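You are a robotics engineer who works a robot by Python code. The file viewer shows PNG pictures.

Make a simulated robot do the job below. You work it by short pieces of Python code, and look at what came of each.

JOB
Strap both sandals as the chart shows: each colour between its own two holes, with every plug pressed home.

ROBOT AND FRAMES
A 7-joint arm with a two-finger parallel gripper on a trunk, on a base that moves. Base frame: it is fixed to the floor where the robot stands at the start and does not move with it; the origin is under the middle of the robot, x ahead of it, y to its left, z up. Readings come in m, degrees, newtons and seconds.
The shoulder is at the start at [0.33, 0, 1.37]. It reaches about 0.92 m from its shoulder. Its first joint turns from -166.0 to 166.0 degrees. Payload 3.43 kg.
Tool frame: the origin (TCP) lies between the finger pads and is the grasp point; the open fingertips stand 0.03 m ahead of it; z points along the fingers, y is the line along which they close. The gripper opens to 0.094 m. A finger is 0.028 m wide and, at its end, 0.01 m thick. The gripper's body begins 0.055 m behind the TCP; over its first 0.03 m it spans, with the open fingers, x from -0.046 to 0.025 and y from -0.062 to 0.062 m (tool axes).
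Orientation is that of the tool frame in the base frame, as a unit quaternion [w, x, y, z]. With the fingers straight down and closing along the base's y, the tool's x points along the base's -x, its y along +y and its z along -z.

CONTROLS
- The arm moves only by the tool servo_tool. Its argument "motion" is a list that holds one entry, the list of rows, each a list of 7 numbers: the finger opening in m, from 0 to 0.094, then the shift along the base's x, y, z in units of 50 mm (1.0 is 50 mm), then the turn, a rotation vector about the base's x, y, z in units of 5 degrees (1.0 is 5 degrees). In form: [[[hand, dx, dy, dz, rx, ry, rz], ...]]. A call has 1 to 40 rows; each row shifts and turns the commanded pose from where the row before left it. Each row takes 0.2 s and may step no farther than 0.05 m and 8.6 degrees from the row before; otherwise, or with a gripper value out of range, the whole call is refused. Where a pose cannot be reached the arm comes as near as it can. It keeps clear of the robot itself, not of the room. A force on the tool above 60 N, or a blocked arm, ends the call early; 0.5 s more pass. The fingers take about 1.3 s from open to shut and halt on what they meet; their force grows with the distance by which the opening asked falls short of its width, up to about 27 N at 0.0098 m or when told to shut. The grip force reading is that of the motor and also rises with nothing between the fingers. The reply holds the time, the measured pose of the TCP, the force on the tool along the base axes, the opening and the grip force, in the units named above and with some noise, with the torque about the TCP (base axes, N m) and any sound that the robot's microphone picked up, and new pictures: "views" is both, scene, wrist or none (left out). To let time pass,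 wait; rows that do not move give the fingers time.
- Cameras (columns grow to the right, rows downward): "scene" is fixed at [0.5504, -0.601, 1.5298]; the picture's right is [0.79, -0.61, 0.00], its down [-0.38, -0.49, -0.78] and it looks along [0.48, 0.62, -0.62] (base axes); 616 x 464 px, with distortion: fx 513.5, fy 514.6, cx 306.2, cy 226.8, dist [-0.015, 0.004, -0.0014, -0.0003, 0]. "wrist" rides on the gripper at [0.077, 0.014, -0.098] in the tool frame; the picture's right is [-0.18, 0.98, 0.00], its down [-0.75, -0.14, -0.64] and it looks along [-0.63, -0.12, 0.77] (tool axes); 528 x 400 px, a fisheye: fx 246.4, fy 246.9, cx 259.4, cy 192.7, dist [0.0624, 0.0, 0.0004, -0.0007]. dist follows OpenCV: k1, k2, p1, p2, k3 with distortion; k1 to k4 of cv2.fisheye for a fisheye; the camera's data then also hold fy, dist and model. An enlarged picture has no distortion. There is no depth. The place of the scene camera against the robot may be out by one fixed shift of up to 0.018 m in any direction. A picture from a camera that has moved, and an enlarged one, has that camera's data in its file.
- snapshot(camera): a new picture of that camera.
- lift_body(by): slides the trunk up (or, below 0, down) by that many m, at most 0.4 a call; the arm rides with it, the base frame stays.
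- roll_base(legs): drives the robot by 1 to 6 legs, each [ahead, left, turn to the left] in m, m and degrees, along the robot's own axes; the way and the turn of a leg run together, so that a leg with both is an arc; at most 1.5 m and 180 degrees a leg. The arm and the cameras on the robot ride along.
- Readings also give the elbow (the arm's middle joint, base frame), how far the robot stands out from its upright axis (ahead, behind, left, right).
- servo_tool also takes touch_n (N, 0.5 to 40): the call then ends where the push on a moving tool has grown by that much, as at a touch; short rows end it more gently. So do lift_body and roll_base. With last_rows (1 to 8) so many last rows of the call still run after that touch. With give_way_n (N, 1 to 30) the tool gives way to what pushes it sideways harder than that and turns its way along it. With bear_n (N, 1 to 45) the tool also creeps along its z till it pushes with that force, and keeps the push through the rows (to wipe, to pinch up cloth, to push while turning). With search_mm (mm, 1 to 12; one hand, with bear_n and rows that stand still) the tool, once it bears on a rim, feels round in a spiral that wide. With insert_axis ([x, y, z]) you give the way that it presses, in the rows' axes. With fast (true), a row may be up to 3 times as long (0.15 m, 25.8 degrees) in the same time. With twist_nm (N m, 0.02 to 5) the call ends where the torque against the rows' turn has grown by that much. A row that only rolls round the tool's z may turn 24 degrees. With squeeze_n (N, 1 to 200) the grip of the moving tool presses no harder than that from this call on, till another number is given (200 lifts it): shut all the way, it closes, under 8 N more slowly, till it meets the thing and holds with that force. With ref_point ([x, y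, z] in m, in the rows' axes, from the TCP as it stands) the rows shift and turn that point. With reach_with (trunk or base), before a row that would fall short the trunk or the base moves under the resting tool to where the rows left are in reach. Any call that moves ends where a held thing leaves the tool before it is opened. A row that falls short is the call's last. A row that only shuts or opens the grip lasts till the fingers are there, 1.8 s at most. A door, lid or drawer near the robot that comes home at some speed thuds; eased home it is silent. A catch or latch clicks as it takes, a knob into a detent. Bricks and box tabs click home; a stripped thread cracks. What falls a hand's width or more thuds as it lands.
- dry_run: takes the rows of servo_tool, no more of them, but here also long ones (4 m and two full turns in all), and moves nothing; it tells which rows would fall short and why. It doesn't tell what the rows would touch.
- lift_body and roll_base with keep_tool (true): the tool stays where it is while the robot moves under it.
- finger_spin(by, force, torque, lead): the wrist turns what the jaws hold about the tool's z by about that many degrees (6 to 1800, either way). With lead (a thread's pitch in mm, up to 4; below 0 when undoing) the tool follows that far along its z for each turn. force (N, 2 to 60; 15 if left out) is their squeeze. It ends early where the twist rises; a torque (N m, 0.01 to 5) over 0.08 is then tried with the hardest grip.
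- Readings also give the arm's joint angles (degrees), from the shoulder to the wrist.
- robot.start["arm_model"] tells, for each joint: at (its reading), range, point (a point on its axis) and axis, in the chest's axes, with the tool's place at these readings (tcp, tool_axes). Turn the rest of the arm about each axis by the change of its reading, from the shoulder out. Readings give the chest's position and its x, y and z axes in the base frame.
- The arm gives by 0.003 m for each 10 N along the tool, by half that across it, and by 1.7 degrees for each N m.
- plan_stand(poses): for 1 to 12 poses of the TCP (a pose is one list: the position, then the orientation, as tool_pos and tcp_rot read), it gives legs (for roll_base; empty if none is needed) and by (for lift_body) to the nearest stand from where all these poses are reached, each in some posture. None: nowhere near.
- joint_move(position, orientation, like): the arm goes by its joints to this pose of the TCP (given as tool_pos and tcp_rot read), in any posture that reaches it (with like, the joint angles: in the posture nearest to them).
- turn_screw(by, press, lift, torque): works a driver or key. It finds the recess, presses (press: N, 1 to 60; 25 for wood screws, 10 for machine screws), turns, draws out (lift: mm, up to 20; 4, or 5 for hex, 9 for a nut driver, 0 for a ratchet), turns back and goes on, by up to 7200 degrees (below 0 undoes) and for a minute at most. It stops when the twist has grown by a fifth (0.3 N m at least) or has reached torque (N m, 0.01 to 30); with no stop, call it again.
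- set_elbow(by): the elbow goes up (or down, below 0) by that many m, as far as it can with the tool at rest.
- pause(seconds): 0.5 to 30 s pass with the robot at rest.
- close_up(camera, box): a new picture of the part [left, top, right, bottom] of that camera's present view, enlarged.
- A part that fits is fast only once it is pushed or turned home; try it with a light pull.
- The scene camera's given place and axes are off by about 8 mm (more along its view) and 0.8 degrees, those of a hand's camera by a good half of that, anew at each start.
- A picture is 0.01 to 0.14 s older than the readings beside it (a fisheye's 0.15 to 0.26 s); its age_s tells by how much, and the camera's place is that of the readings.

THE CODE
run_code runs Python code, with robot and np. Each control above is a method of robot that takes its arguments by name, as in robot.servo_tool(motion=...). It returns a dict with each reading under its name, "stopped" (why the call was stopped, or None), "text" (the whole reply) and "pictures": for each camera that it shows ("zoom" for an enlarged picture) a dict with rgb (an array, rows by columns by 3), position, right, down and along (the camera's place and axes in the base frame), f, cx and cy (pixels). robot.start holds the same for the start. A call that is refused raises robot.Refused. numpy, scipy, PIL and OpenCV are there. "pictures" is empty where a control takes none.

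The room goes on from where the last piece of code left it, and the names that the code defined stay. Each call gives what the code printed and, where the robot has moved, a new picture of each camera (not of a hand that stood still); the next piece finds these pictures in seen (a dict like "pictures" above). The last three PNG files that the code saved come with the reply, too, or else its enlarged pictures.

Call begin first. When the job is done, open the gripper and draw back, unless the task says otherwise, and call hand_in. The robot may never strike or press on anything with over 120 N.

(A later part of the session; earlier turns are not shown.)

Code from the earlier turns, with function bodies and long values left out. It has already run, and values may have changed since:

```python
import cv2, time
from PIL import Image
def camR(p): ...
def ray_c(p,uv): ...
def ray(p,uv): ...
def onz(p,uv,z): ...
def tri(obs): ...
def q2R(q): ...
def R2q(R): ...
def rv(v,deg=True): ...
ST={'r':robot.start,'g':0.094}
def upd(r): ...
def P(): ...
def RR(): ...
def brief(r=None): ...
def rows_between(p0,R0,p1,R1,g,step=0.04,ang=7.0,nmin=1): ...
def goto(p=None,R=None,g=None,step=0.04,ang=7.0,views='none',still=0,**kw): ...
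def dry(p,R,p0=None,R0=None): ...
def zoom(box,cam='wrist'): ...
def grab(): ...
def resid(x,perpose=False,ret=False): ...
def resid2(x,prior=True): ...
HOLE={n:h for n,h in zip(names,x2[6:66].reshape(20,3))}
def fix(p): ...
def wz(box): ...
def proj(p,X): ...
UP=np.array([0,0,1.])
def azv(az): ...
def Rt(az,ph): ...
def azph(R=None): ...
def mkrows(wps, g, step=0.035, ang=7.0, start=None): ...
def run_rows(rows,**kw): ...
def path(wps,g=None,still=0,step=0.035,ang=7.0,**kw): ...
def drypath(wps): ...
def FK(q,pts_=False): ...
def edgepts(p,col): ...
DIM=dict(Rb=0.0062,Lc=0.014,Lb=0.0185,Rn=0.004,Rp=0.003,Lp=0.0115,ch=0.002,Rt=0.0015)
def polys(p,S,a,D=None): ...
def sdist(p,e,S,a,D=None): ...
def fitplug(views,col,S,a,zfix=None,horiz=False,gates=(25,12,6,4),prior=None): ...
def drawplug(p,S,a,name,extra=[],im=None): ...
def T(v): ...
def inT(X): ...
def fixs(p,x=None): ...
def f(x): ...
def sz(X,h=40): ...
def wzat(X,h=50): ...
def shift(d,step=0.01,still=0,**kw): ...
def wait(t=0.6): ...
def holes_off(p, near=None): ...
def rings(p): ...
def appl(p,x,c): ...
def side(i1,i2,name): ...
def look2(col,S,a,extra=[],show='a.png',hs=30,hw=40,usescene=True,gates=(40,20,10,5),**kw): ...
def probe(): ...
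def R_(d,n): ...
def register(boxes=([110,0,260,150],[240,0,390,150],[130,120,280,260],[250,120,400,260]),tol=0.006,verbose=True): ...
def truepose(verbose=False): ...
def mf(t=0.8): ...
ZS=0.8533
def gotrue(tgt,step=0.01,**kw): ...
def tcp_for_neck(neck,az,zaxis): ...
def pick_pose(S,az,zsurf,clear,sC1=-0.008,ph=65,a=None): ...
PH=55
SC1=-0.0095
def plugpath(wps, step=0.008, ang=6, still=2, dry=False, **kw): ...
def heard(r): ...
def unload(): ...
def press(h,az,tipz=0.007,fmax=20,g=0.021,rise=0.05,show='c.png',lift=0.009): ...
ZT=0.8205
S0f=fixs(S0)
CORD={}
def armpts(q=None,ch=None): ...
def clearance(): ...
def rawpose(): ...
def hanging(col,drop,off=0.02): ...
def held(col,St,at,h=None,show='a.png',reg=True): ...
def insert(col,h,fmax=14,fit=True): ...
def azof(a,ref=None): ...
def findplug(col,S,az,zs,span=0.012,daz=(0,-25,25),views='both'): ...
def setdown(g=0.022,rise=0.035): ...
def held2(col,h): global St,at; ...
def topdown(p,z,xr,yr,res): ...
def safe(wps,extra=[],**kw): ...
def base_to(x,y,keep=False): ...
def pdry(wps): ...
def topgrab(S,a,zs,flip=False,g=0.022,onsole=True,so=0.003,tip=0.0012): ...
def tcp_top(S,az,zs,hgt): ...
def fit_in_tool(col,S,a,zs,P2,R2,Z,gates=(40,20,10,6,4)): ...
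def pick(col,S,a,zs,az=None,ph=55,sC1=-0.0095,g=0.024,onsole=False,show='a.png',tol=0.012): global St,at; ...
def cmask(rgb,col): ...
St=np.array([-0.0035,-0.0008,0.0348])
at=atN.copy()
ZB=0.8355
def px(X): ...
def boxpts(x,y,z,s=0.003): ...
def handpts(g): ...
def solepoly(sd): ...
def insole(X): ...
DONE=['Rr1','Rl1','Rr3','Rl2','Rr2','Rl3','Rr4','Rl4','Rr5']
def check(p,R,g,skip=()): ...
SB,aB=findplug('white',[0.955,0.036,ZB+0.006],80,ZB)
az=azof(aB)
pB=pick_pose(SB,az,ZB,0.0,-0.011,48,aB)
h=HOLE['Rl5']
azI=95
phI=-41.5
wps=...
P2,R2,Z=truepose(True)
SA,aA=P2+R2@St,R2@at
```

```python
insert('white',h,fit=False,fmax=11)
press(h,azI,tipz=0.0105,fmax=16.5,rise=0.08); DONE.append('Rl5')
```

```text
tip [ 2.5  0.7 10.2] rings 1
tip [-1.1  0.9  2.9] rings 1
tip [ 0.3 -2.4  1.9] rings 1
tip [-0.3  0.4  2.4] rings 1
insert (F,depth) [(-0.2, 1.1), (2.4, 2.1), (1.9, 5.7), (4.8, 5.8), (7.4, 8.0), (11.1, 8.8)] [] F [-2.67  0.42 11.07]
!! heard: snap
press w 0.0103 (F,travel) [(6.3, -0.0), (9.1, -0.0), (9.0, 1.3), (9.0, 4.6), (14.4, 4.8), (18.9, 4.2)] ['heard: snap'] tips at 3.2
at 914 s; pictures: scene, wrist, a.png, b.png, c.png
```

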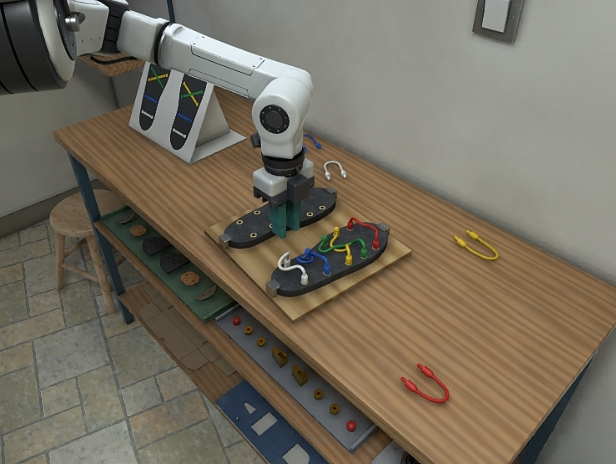

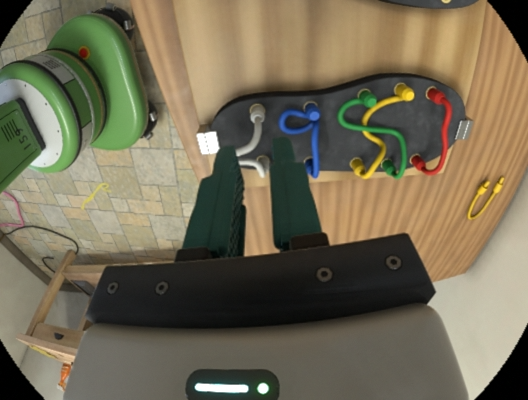

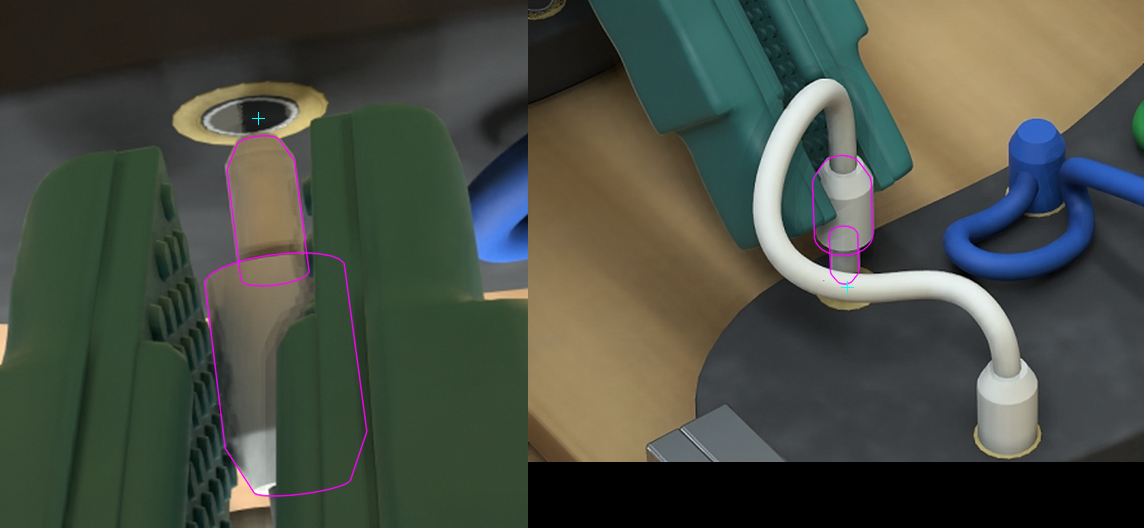

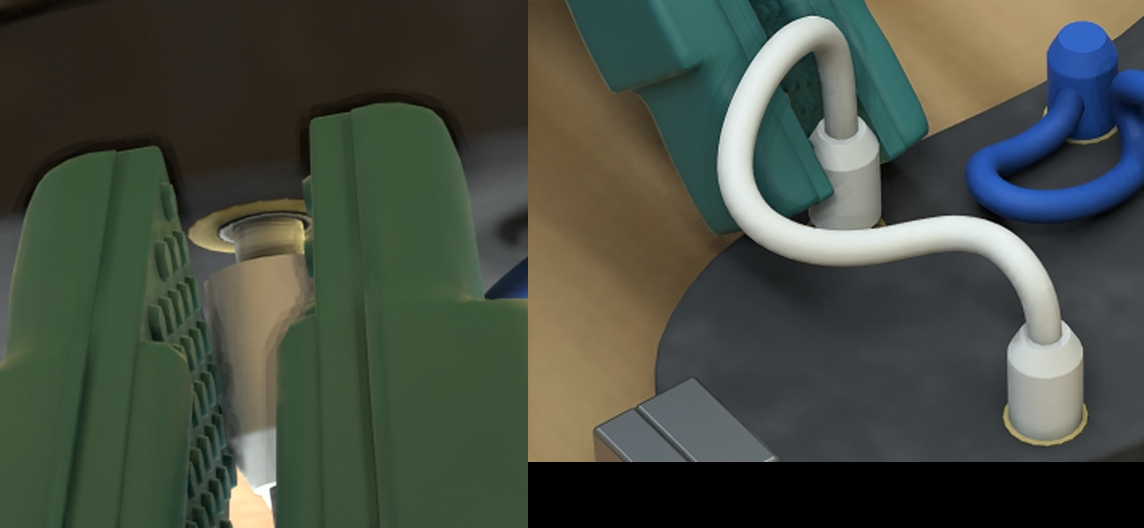

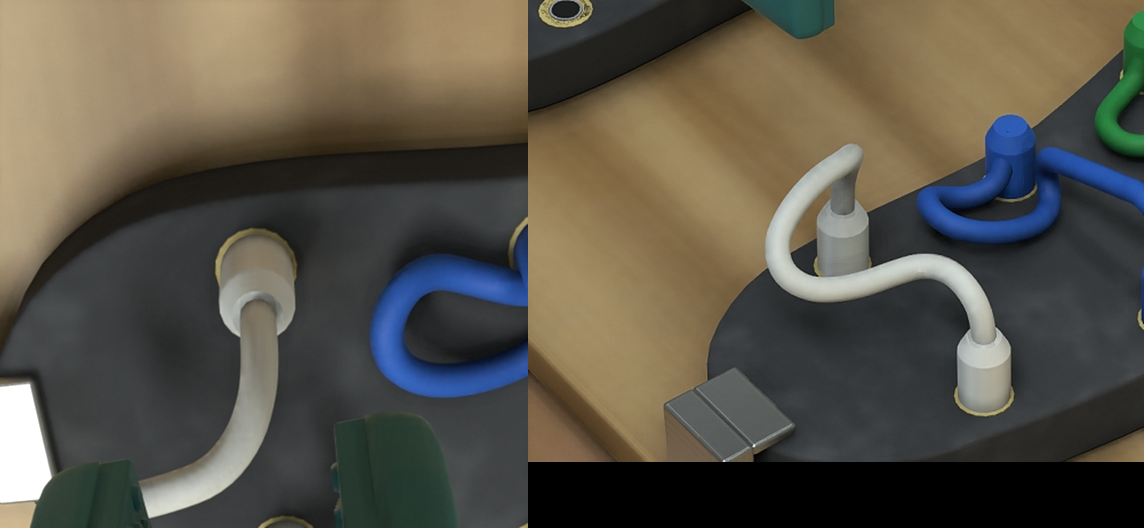

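```python
safe([([0.98,-0.05,1.02],95,0)],g=0.024,still=1)
base_to(0.33,-0.25)
SA,aA=CORD['R2'][1]; az=93; pA=pick_pose(SA,az,ZT,0.04,SC1,PH,aA)
safe([([1.0,-0.33,1.0],az,15),(pA+[0,0,0.03],az,PH)],[(pA-[0,0,0.04],az,PH)],still=2); brief(); clearance()
pick('red',SA,aA,ZT); brief()
```

```text
1 every row is in reach
base [0.3325, -0.2511, -0.2] None
t 916.8 pos [1.0288, -0.2259, 1.0183] q [0.001, 0.676, 0.736, -0.002] F [0.1, 0.3, 0.7] w 0.0236 gf 0.0 J [-62.6, 79.9, 106.4, 113.0, -74.2, -79.1, 31.4] stop None
6 every row is in reach
t 919.3 pos [0.998, -0.3615, 0.9195] q [-0.335, 0.611, 0.643, 0.319] F [0.6, 0.8, -0.1] w 0.0236 gf 0.0 J [-3.2, 72.4, 123.9, 77.4, -74.6, -109.2, 2.5] stop None
axis clearances: chart 0.740 wall 0.338 table 0.175 elbow [ 1.01 -0.27  1.24] wrist [ 1.01 -0.53  1.04]
hover fit [ 0.9989 -0.3403  0.8253] moved [-0.6 -4.5 -1.2] 93.2 (624, 0.6358321049370464)
STOPPED stopped in row 8: the force on the tool changed by as much as was asked; the commanded pose now lies on the row's line, as far along as the tool got
touch True C1 height -0.7 s(C1) -9.2 lateral 0.8 yaw 0.0 (578, 0.7525673099918163)
grip 0.0107 [-0.0039 -0.0008  0.0342] [0.5719 0.     0.8203]
t 929.2 pos [0.998, -0.3652, 0.85] q [-0.336, 0.609, 0.647, 0.314] F [0.1, 0.4, 0.0] w 0.0107 gf 27.6 J [1.2, 64.7, 124.9, 64.0, -71.1, -103.7, 6.7] stop None
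at 929 s; pictures: scene, wrist, a.png
```

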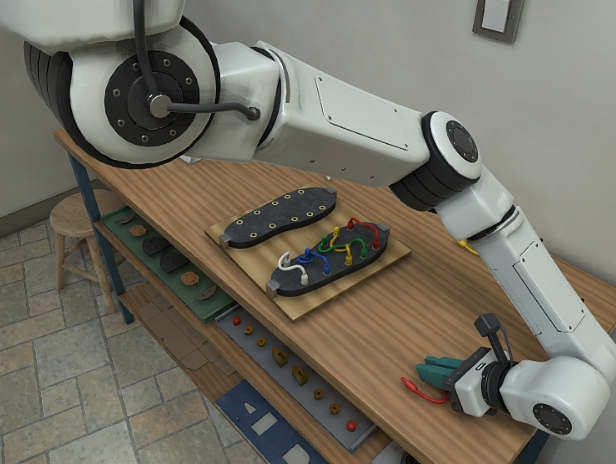

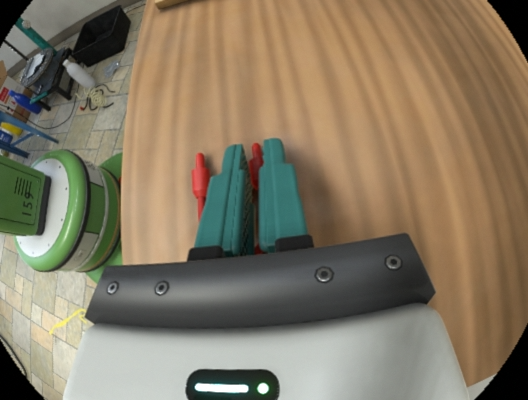

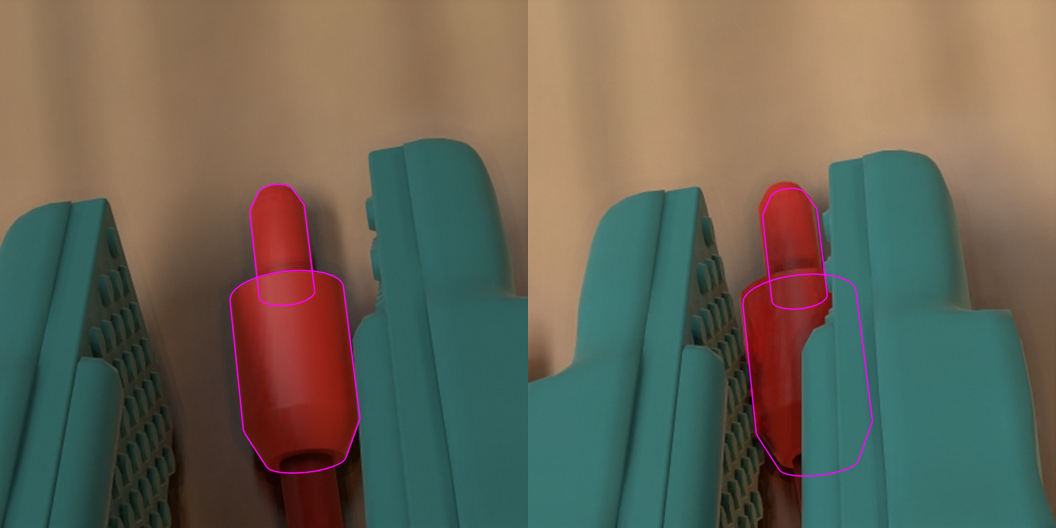

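```python
St=St+at*0.0005
safe([(P()+[0,0,0.14],93,50),([1.03,-0.3,1.05],110,0),([1.04,-0.24,1.05],170,-20)],still=2)
base_to(0.38,0.07)
h=HOLE['Lr1']
check(h-Rt(268,-35)@St,Rt(268,-35),0.0105)
w0=[([1.05,0.125,ZS+0.085],245,-35)]
pdry(w0+[(h,266,-35)]); plugpath(w0,step=0.02); wait(2); brief(); clearance()
SB,aB=hanging('red',0.055); print(SB+aB*DIM['Lp']-[0,0,ZS])
```

```text
11 every row is in reach
base [0.3758, 0.0671, 0.1] None
t 936.5 pos [1.0858, 0.0875, 1.049] q [0.171, 0.082, 0.982, -0.015] F [-0.6, 0.6, -0.2] w 0.0107 gf 27.5 J [-69.6, 74.5, 100.6, 126.0, -56.6, -77.6, -49.4] stop None
fingers: sole -4 plug 42 Rl1 | body: sole 59 plug 39 Rl2 | box: sole 999 plug 90 Rl2 | wrist: sole 93 plug 79 Rl1 | cam: sole 41 plug 27 Rr1
8 every row is in reach
t 941.9 pos [1.0402, 0.1028, 0.9647] q [0.252, -0.513, 0.804, 0.162] F [0.4, 0.7, 0.4] w 0.0107 gf 27.4 J [-57.5, 60.1, 110.0, 123.0, -28.2, -115.3, -129.0] stop None
axis clearances: chart 0.174 wall 0.382 table 0.255 elbow [0.91 0.32 1.18] wrist [ 0.99 -0.    1.13]
hang offset [ 21.7  30.8 -31.2] [-0.1409 -0.4446 -0.8846] (224, 1.9716109967030995)
[1.0705 0.1487 0.0437]
at 942 s; pictures: scene, wrist, a.png
```

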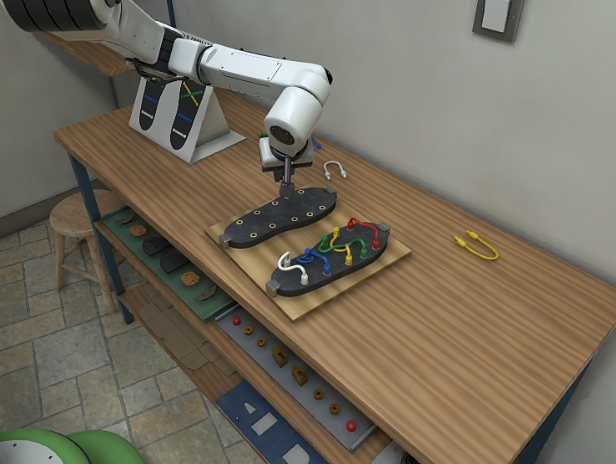

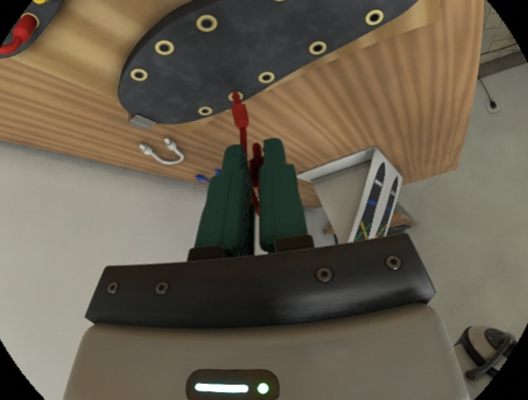

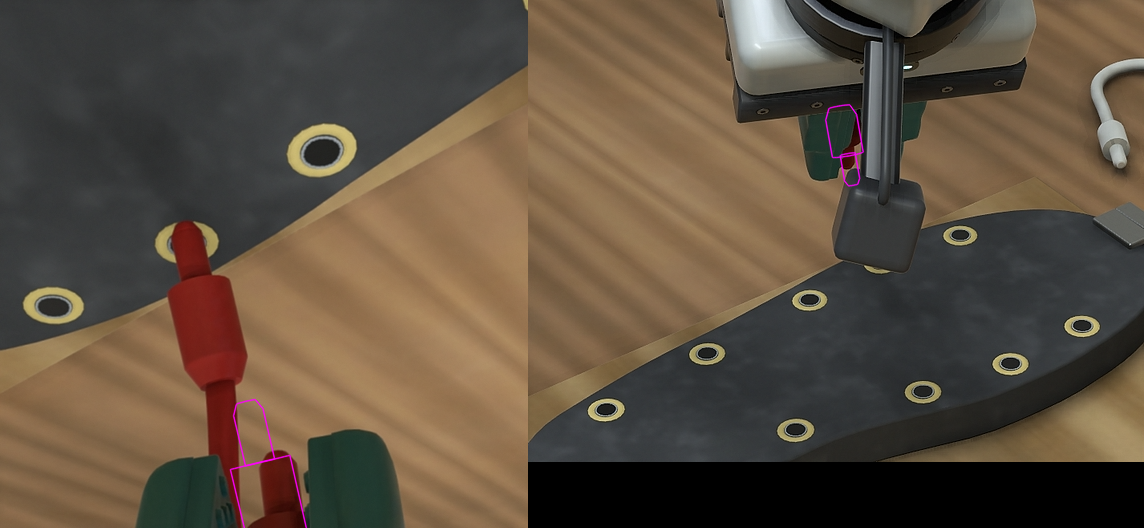

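```python
def hang1(col,drop,off=0.024):
    g=T(St)-UP*drop-azv(azph()[0])*off
    Z=wzat(g,55); best=None
    for dl in (0,0.008,-0.008,0.016,-0.016):
        for dz in (0,0.012,-0.012):
            try: S,a,q,_=fitplug([Z],col,g+RR()[:,1]*dl+UP*dz,-UP,gates=(40,20,8,4),prior=lambda S,a:np.r_[np.ones(20)*a[0]*5,np.ones(20)*a[1]*5])
            except Exception: continue
            sc=q[0]/(0.5+max(q[1],0))
            if best is None or sc>best[3]: best=(S,a,q,sc)
        if best[2][0]>280 and best[2][1]<0.9: break
    S,a,q,_=best; drawplug(Z,S,a,'a.png'); print('hang offset',((S-T(St))*1000).round(1),a,q,'tip',S+a*DIM['Lp']-[0,0,ZS]); return S,a
SB,aB=hang1('red',0.055)
tipB=SB+aB*DIM['Lp']; s0=T(St)+np.array([1.062,0.146,ZS])-tipB; u=azv(-42)
wps=[(s0+[0,0,0.008],245,-35)]; plugpath(wps,still=5)
wps=[(s0,245,-35),(s0+u*0.012-[0,0,0.004],247,-35),(s0+u*0.025-[0,0,0.013],251,-35),(s0+u*0.04-[0,0,0.026],256,-35),(h+[0,0,0.03],266,-35),(h+[0,0,0.022],266,-35)]
pdry(wps+[(h,266,-35)]); plugpath(wps,step=0.006); wait(0.6); brief()
P2,R2,Z=truepose(True); SA,aA=P2+R2@St,R2@at; print((SA+aA*DIM['Lp']-h)*1000)
side(drawplug(Z,SA,aA,None,[h]),sz([1.1,0.06,0.87],55)['rgb'],'b.png')
```

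```text
hang offset [ 21.   15.  -61.4] [-0.0808 -0.3375 -0.9378] (386, 0.8144513449681766) tip [1.0705 0.1342 0.0128]
7 every row is in reach
t 949.5 pos [1.1155, 0.0503, 0.9025] q [0.222, -0.647, 0.7, 0.204] F [0.3, -0.7, -0.7] w 0.0107 gf 27.1 J [-36.8, 56.2, 100.8, 91.0, -35.1, -110.4, -143.3] stop None
reg ['Lr1', 'Lr2', 'Lr3'] [-0.01  0.05 -0.07  0.44  0.19  0.12] rms 0.028
[-1.8084 -0.1319 11.5793]
at 950 s; pictures: scene, wrist, a.png, b.png
```

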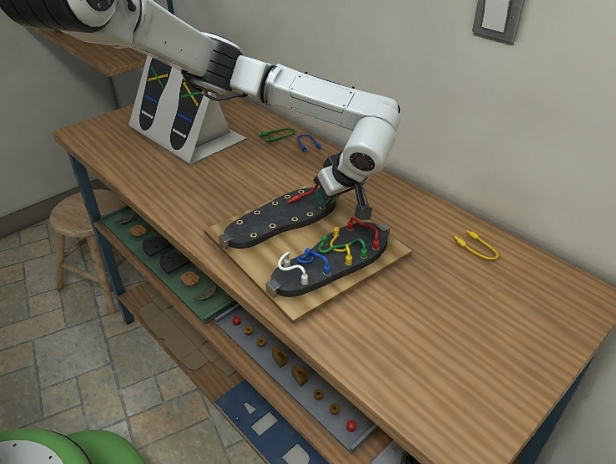

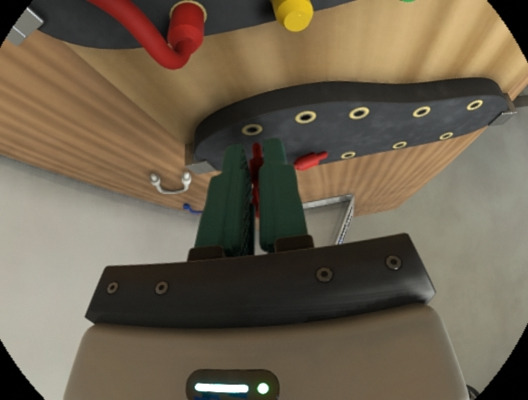

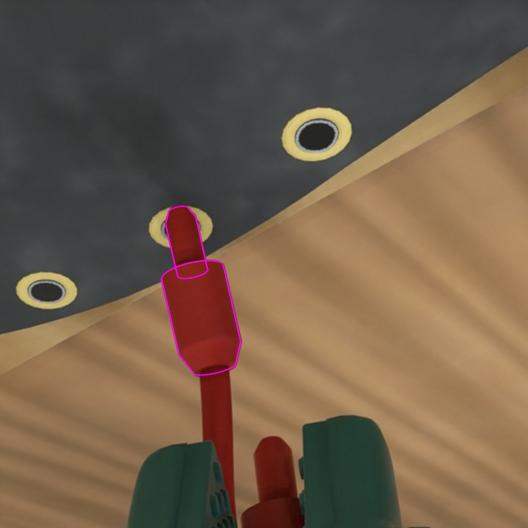

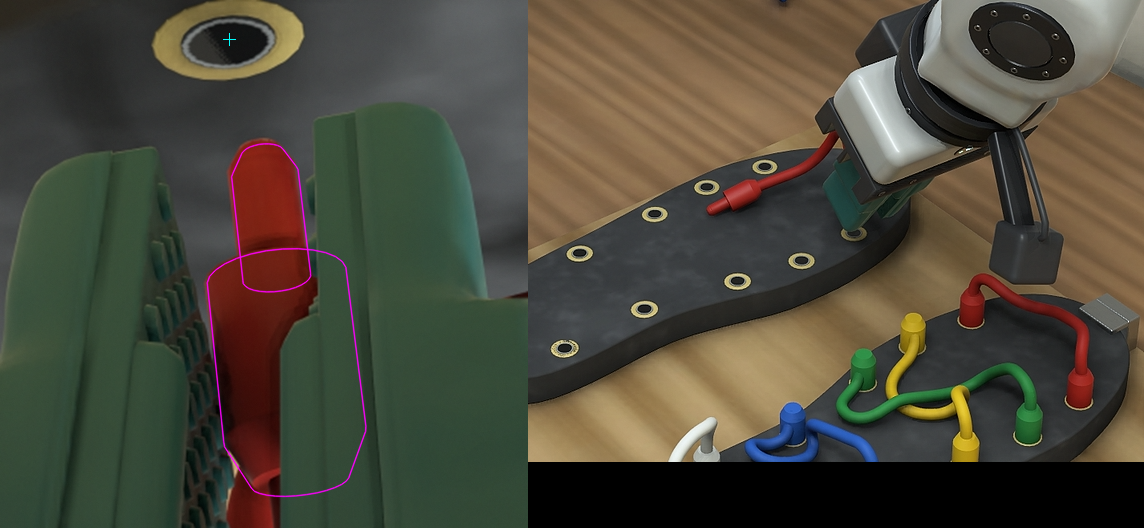

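```python
insert('red',h,fit=False,fmax=6.5)
press(h,262,tipz=0.011,fmax=16.5,rise=0.07); DONE.append('Lr1')
safe([([1.09,0.11,0.97],200,0),([1.08,0.125,0.93],165,0)],g=0.035,still=2); wait(0.5)
SB,aB=findplug('red',[1.075,0.128,0.8593],168,ZS); clearance()
az=azof(aB); pB=pick_pose(SB,az,ZS,0.0,SC1,PH,aB); check(pB,Rt(az,PH),0.024)
drypath([(pB+[0,0,0.06],az,20),(pB+[0,0,0.04],az,PH),(pB,az,PH)]);
```

```text
tip [-1.8 -0.1 11.6] rings 3
tip [1.  0.  2.2] rings 2
tip [-0.3 -0.1  2.9] rings 2
insert (F,depth) [(1.0, 1.4), (3.2, 3.4), (3.7, 4.8), (6.2, 5.6), (9.3, 7.0)] [] F [-3.11  2.71  9.34]
!! heard: snap
press w 0.0107 (F,travel) [(6.0, 0.0), (8.3, 0.0), (12.2, 0.9), (9.2, 3.7), (10.2, 4.8), (16.2, 4.8), (20.5, 5.1)] ['heard: snap'] tips at 5.6
8 every row is in reach
plug [1.081  0.1263 0.8593] 170.6 (682, 0.965071400241396)
axis clearances: chart 0.162 wall 0.309 table 0.244 elbow [0.88 0.37 1.24] wrist [1.08 0.13 1.13]
fingers: sole 0 plug 14 Lr1 | body: sole 39 plug 39 Lr1 | box: sole 43 plug 56 Lr1 | wrist: sole 112 plug 94 Lr1 | cam: sole 138 plug 133 Lr1
6 every row is in reach
at 985 s; pictures: scene, wrist, b.png, c.png, a.png
```

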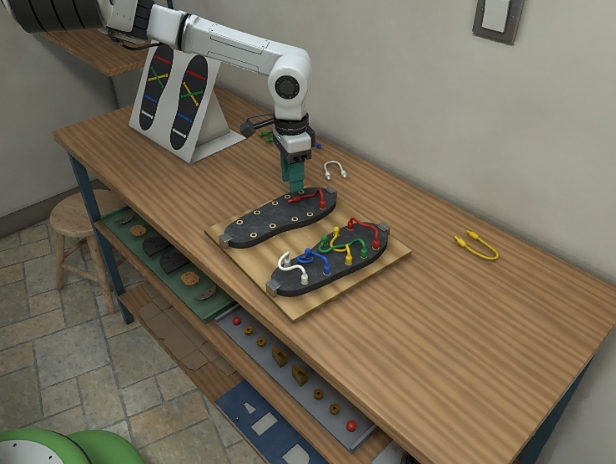

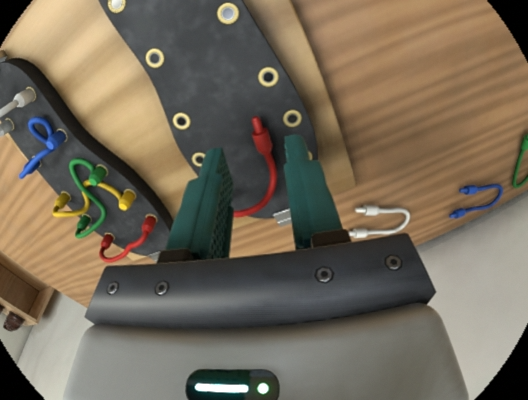

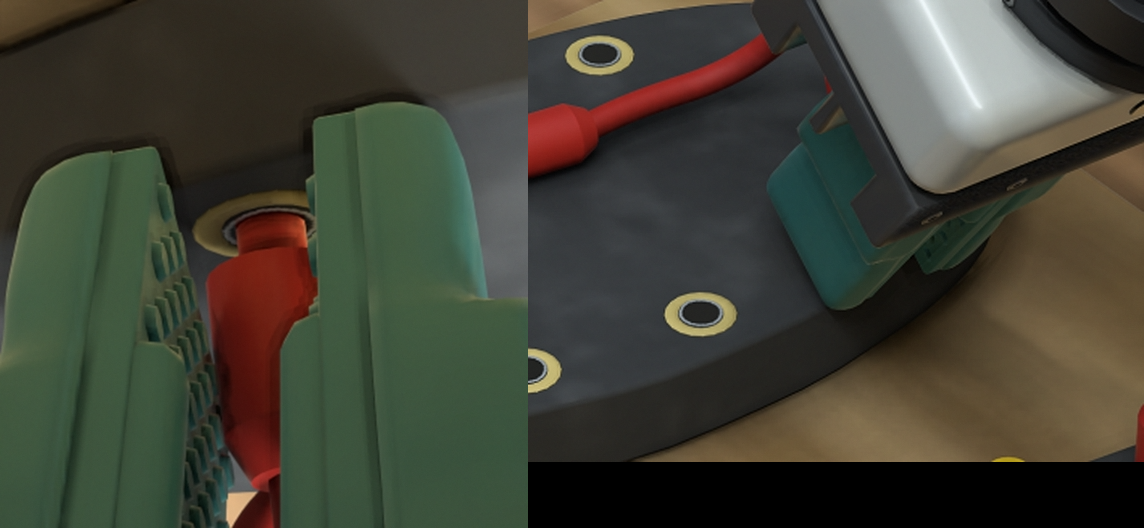

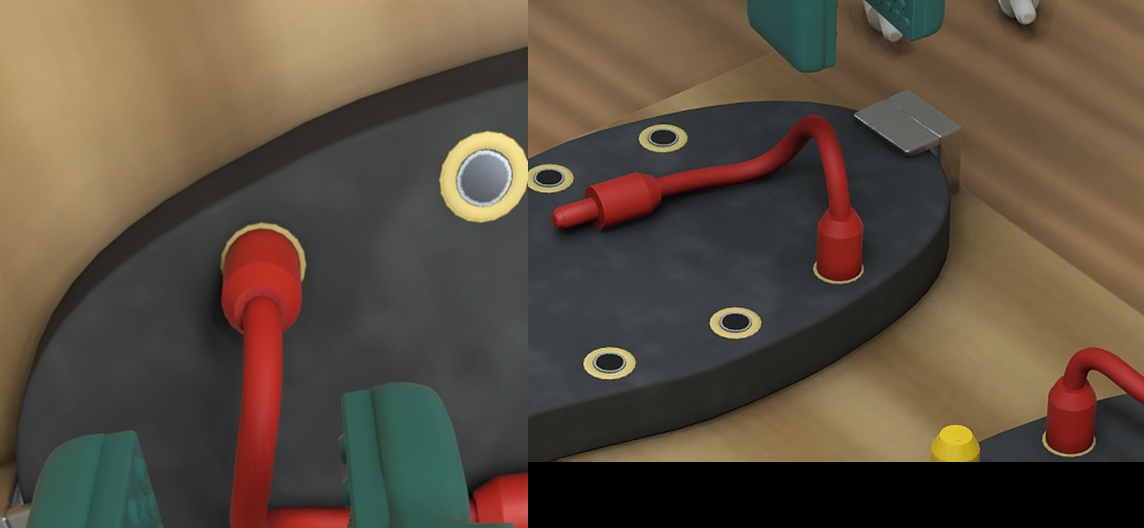

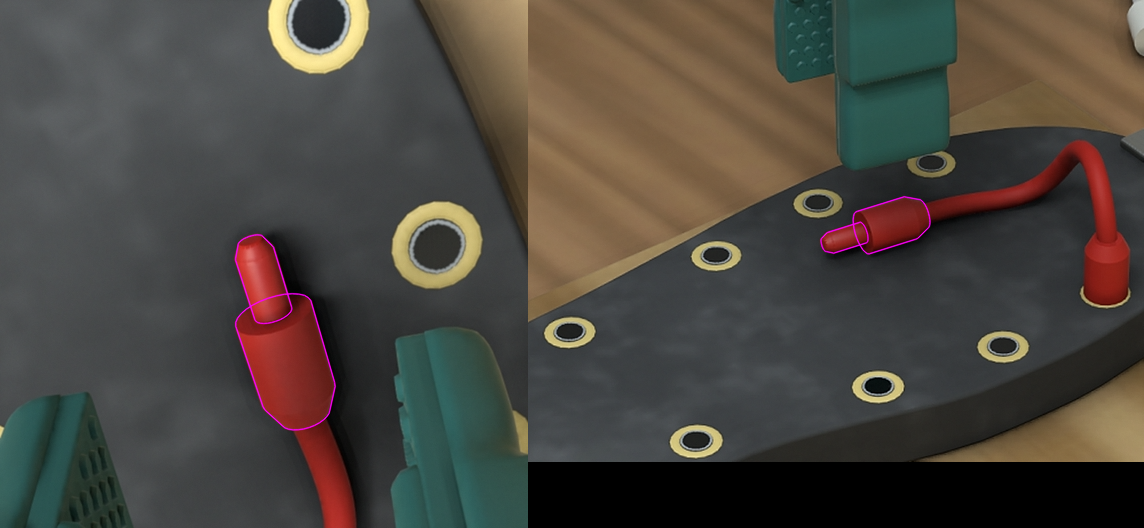

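```python
safe([(pB+[0,0,0.06],az,20),(pB+[0,0,0.04],az,PH)],g=0.025,still=1); brief(); clearance()
pick('red',SB,aB,ZS,g=0.025,show='b.png'); brief(); clearance()
Image.fromarray(sz([1.11,0.11,0.87],45)['rgb']).save('c.png')
```

```text
5 every row is in reach
t 987.5 pos [1.1081, 0.1224, 0.9225] q [-0.46, 0.074, 0.884, 0.038] F [-1.0, 0.4, 0.0] w 0.0247 gf 0.0 J [-29.9, 66.1, 112.2, 42.9, -96.0, -112.4, -7.7] stop None
axis clearances: chart 0.251 wall 0.116 table 0.180 elbow [1.01 0.21 1.21] wrist [1.27 0.09 1.04]
hover fit [1.0814 0.1276 0.8581] moved [ 0.4  1.2 -1.2] 170.6 (439, 1.133903517427346)
STOPPED stopped in row 8: the force on the tool changed by as much as was asked; the commanded pose now lies on the row's line, as far along as the tool got
touch True C1 height -2.8 s(C1) -9.3 lateral -1.3 yaw -0.3 (625, 1.0107995548253617)
grip 0.0105 [-0.0038 -0.0008  0.0342] [0.5781 0.     0.816 ]
t 996.9 pos [1.1063, 0.1219, 0.8814] q [-0.459, 0.073, 0.885, 0.037] F [-0.3, 0.1, 1.1] w 0.0105 gf 26.5 J [-25.4, 61.9, 111.8, 32.4, -93.7, -109.9, -2.0] stop None
axis clearances: chart 0.266 wall 0.118 table 0.139 elbow [1.01 0.18 1.19] wrist [1.27 0.09 1.  ]
at 997 s; pictures: scene, wrist, b.png, c.png
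```

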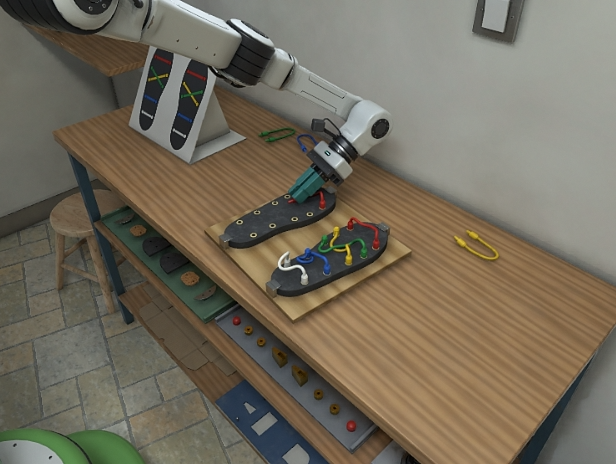

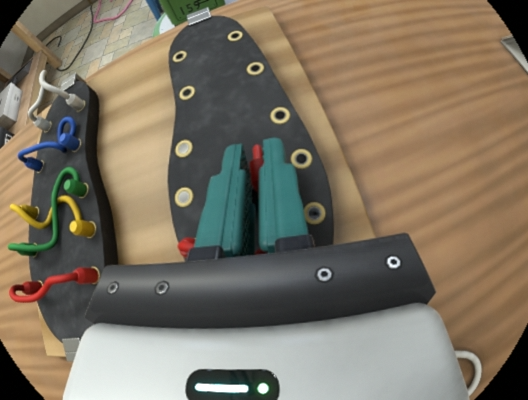

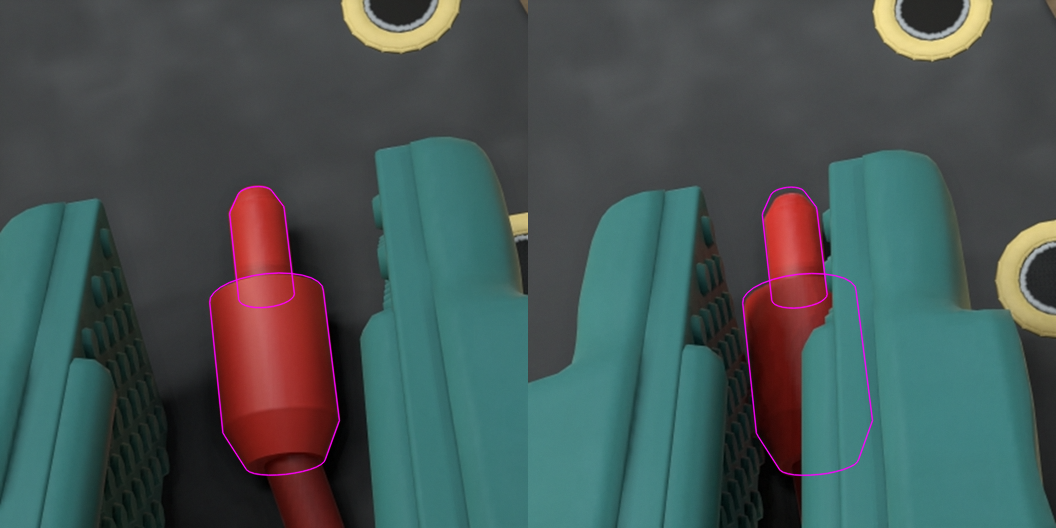

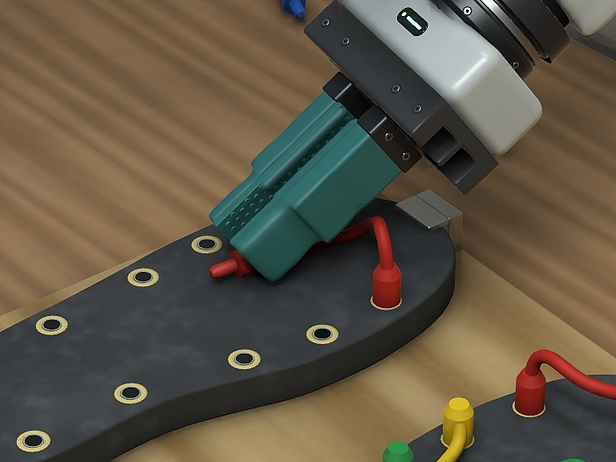

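```python
St=St-at*0.0006
h=HOLE['Ll1']
wps=[(T(St)+[0.003,0,0.02],170,55),([1.105,0.128,ZS+0.035],140,20),([1.115,0.13,ZS+0.038],110,0)]
pdry(wps); plugpath(wps); print(mf()); clearance()
base_to(0.39,-0.04,True); clearance()
wps=[(h+[0,-0.008,0.03],92,-35)]
pdry(wps+[(h,90,-35)]); plugpath(wps); clearance()
plugpath([(h+[0,0,0.021],90,-35)]); print(mf()); brief(); clearance()
P2,R2,Z=truepose(True); SA,aA=P2+R2@St,R2@at; print((SA+aA*DIM['Lp']-h)*1000)
side(drawplug(Z,SA,aA,None,[h]),drawplug(sz([1.12,0.12,0.87],28),SA,aA,None,[h]),'c.png')
```

```text
8 every row is in reach
[ 0.02 -0.33 -0.18]
axis clearances: chart 0.179 wall 0.277 table 0.241 elbow [0.91 0.36 1.27] wrist [1.11 0.13 1.13]
base [0.3902, -0.0385, 0.4] None
t 1004.7 pos [1.1148, 0.135, 0.9257] q [-0.001, 0.569, 0.822, 0.002] F [0.0, -0.3, 0.1] w 0.0105 gf 27.6 J [-71.5, 78.2, 116.3, 93.0, -75.2, -65.0, 42.0] stop None
axis clearances: chart 0.217 wall 0.276 table 0.240 elbow [0.87 0.29 1.28] wrist [1.11 0.13 1.13]
4 every row is in reach
axis clearances: chart 0.154 wall 0.274 table 0.198 elbow [0.81 0.28 1.19] wrist [1.12 0.28 1.08]
[-0.03 -0.22  0.06]
t 1008.2 pos [1.1209, 0.1712, 0.8993] q [0.21, 0.674, 0.675, -0.215] F [0.0, -1.1, -0.6] w 0.0105 gf 26.7 J [-79.3, 62.6, 108.1, 65.2, -107.0, -72.0, 109.7] stop None
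axis clearances: chart 0.152 wall 0.269 table 0.189 elbow [0.81 0.27 1.19] wrist [1.12 0.29 1.07]
reg ['Ll1', 'Ll2', 'Ll3'] [0.   0.04 0.01 0.83 0.03 0.95] rms 0.026
[ 0.4303 -3.0345  9.1015]
at 1008 s; pictures: scene, wrist, c.png
```

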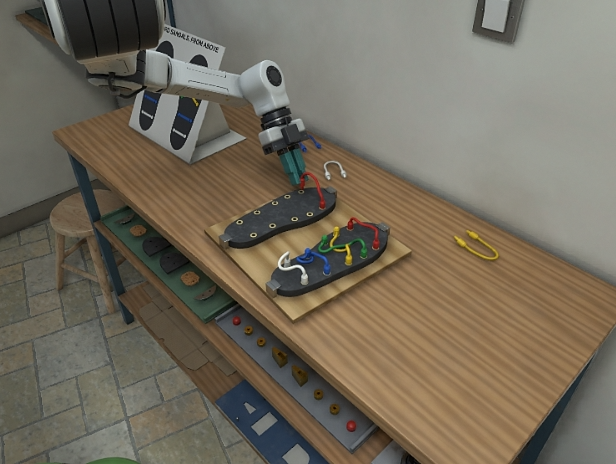

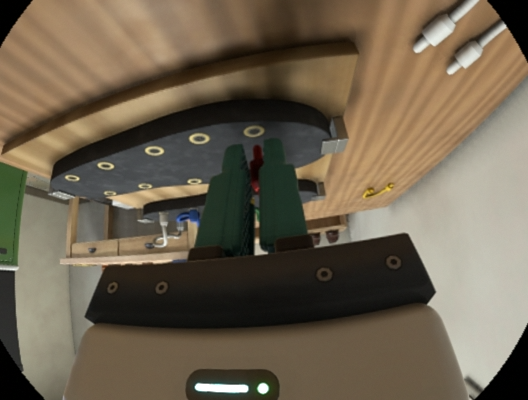

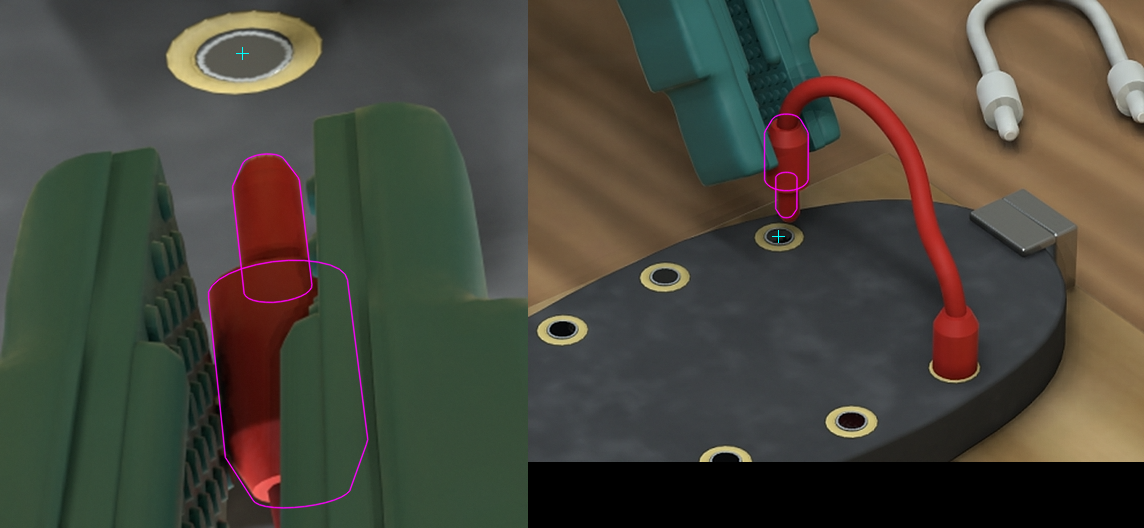

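```python
insert('red',h,fit=False,fmax=9)
press(h,90,tipz=0.0095,fmax=16.5,rise=0.08); DONE.append('Ll1')
```

```text
tip [ 0.4 -3.1  9.1] rings 3
tip [0.9 1.2 3.2] rings 1
tip [0.4 0.7 2.9] rings 1
insert (F,depth) [(3.3, 0.1), (6.6, 0.7), (2.7, 4.1), (5.5, 4.8), (7.0, 5.5), (11.1, 8.1)] [] F [ 0.71  1.62 11.05]
!! heard: snap
press w 0.0107 (F,travel) [(6.0, 0.0), (8.5, 0.1), (12.2, 1.1), (8.9, 3.6), (11.1, 4.8), (15.3, 4.8), (19.5, 5.2)] ['heard: snap'] tips at 3.9
at 1040 s; pictures: scene, wrist, a.png, b.png, c.png
```

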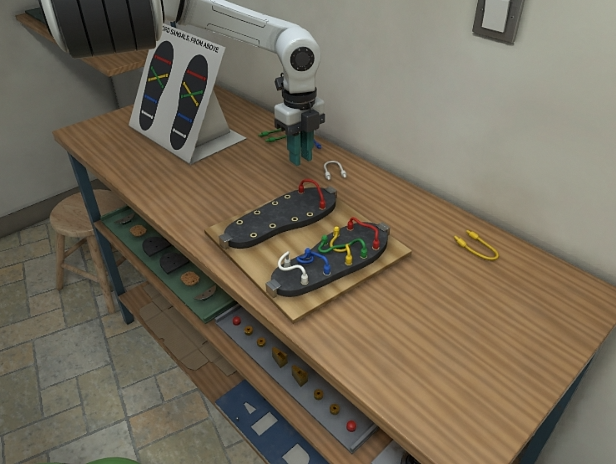

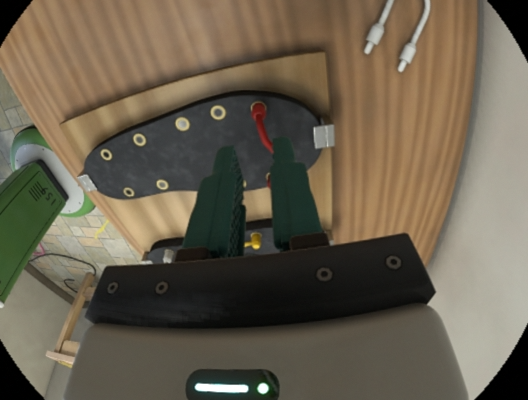

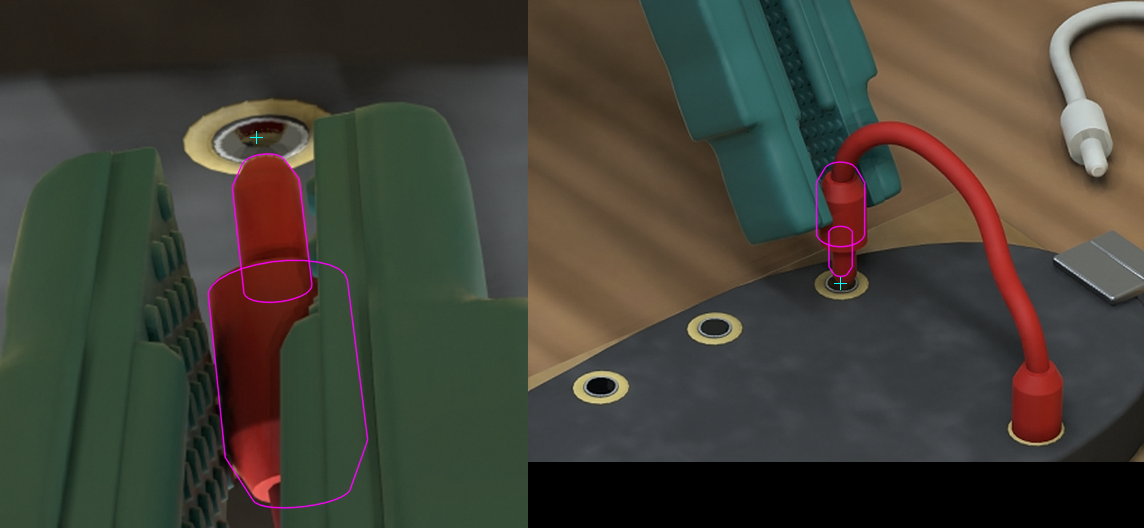

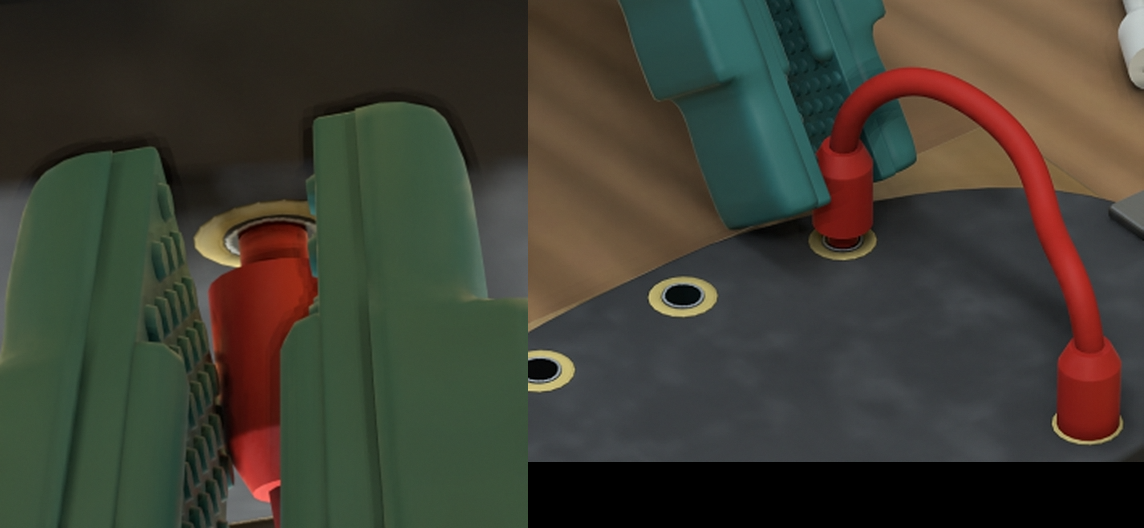

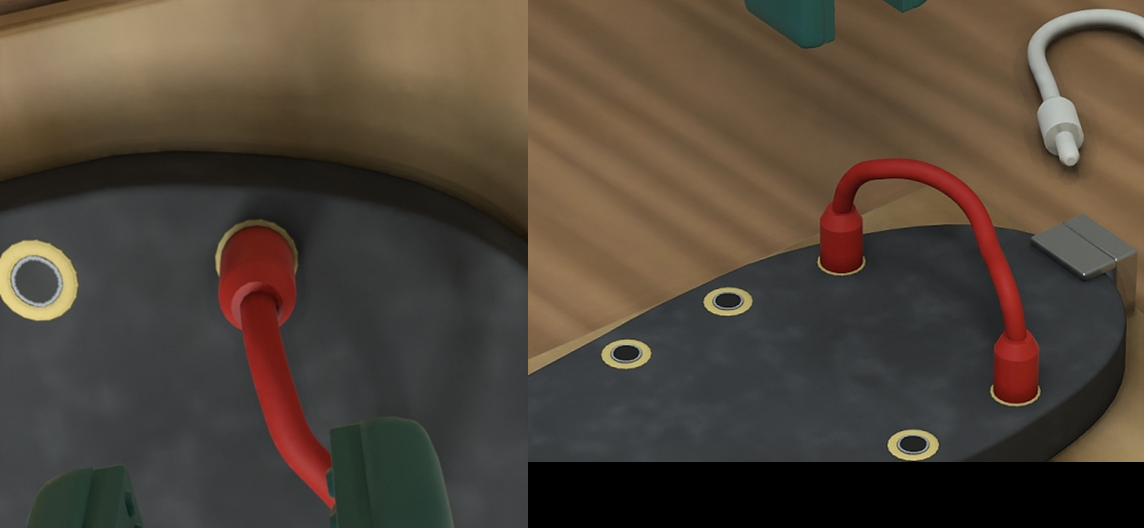

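```python
safe([([1.12,0.12,1.03],120,0),([1.12,0.1,1.05],180,-5)],g=0.09,still=5); wait(0.5); clearance()
w=fix(robot.snapshot(camera='wrist')['pictures']['wrist'])
im=topdown(w,ZT,(1.1,1.5),(-0.45,0.65),0.001)
s=fixs(robot.snapshot(camera='scene')['pictures']['scene']); s.pop('model'); im2=topdown(s,ZT,(1.1,1.5),(-0.45,0.65),0.001)
for I in (im,im2):
    for y in np.arange(-0.4,0.61,0.2): cv2.line(I,(int((0.65-y)/0.001),0),(int((0.65-y)/0.001),400),(255,0,0),1)
    for x in (1.2,1.3,1.4): cv2.line(I,(0,int((1.5-x)/0.001)),(1100,int((1.5-x)/0.001)),(255,0,0),1)
Image.fromarray(np.vstack([im,im2])).save('a.png')
```

```text
8 every row is in reach
axis clearances: chart 0.255 wall 0.282 table 0.364 elbow [0.85 0.31 1.3 ] wrist [1.1  0.1  1.25]
at 1044 s; pictures: scene, wrist, a.png
```

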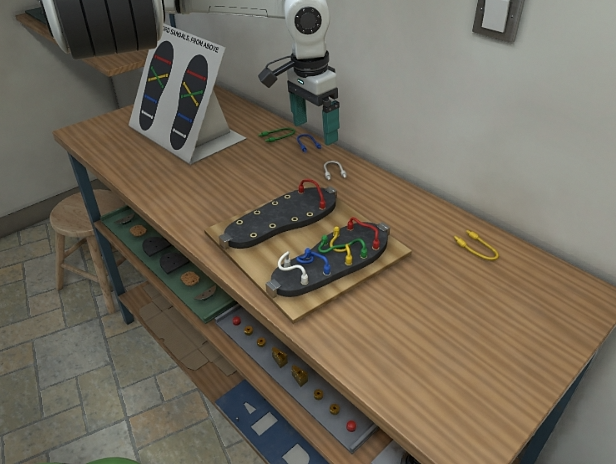

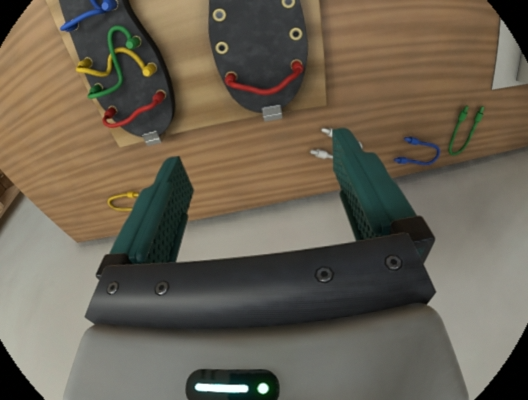

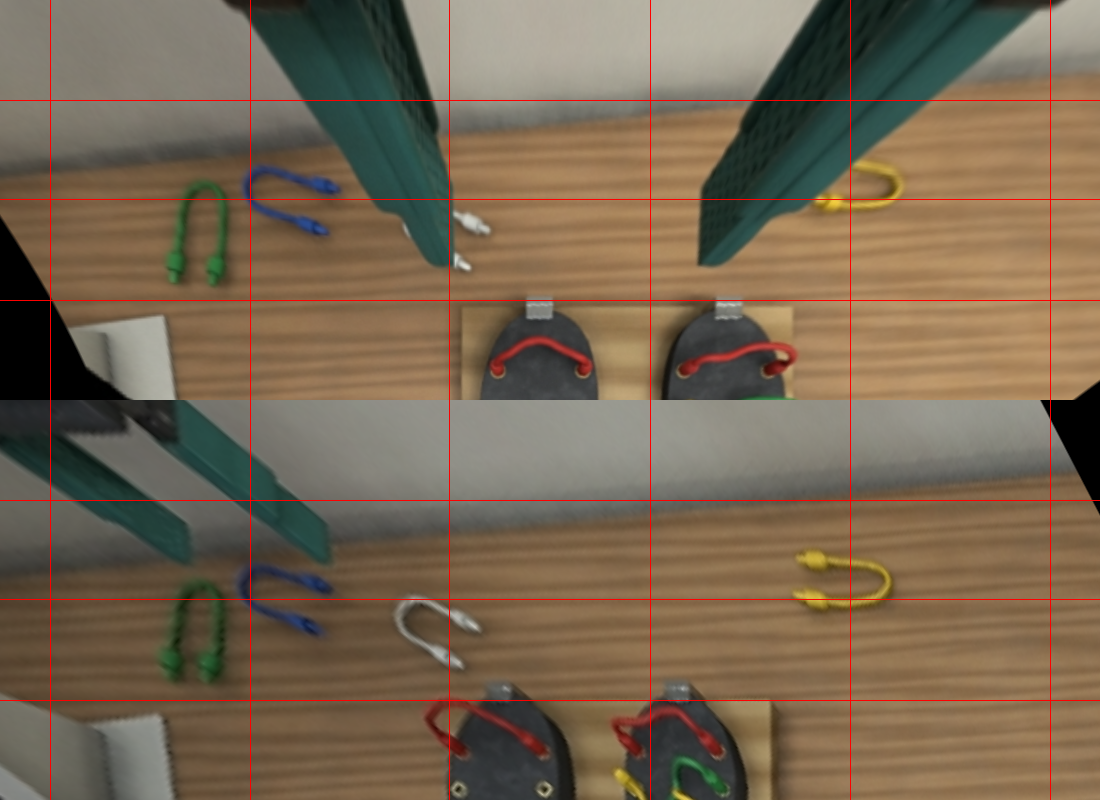

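```python
def wallx(y): return 1.383-0.09*y
for uv in ((478,30),(515,42),(497,5)):
    o,dd=ray(S0f,[uv]); dd=dd[0]; t=(1.383-0.09*o[1]-o[0])/(dd[0]+0.09*dd[1]); print('switch',o+t*dd)
def wallgap():
    r=ST['r']; xm=r['robot x, y, heading'][0]+r['stands out'][0]; y=armpts()[5][1]
    print('foremost x %.3f, beyond TCP %.3f, gap to wall %.3f'%(xm,xm-P()[0],wallx(y+0.07)-xm)); return xm-P()[0]
safe([([1.12,0.0,1.05],120,0)],g=0.03,still=2)
base_to(0.46,-0.3)
SA,aA=CORD['Y2'][0]
safe([([1.23,-0.165,0.95],80,0)],[([1.296,-0.16,0.852],80,0)],still=2); brief(); clearance(); wallgap()
```

```text
switch [ 1.3872 -0.0461  1.2071]
switch [ 1.394  -0.1218  1.2041]
switch [ 1.3896 -0.073   1.2564]
5 every row is in reach
base [0.4599, -0.294, 0.3] None
t 1048.5 pos [1.1924, -0.2529, 1.0509] q [-0.001, 0.5, 0.866, 0.0] F [-0.8, 0.0, 0.2] w 0.0306 gf 0.1 J [-60.4, 82.5, 102.3, 108.4, -78.9, -81.1, 10.8] stop None
5 every row is in reach
t 1050.4 pos [1.2291, -0.1655, 0.9515] q [-0.002, 0.766, 0.643, 0.0] F [0.5, -0.1, -0.2] w 0.0306 gf 0.1 J [-63.5, 77.9, 111.0, 90.3, -76.9, -69.7, 68.8] stop None
axis clearances: chart 0.479 wall 0.161 table 0.266 elbow [0.98 0.02 1.28] wrist [ 1.23 -0.17  1.16]
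foremost x 1.314, beyond TCP 0.085, gap to wall 0.078
at 1050 s; pictures: scene, wrist
```

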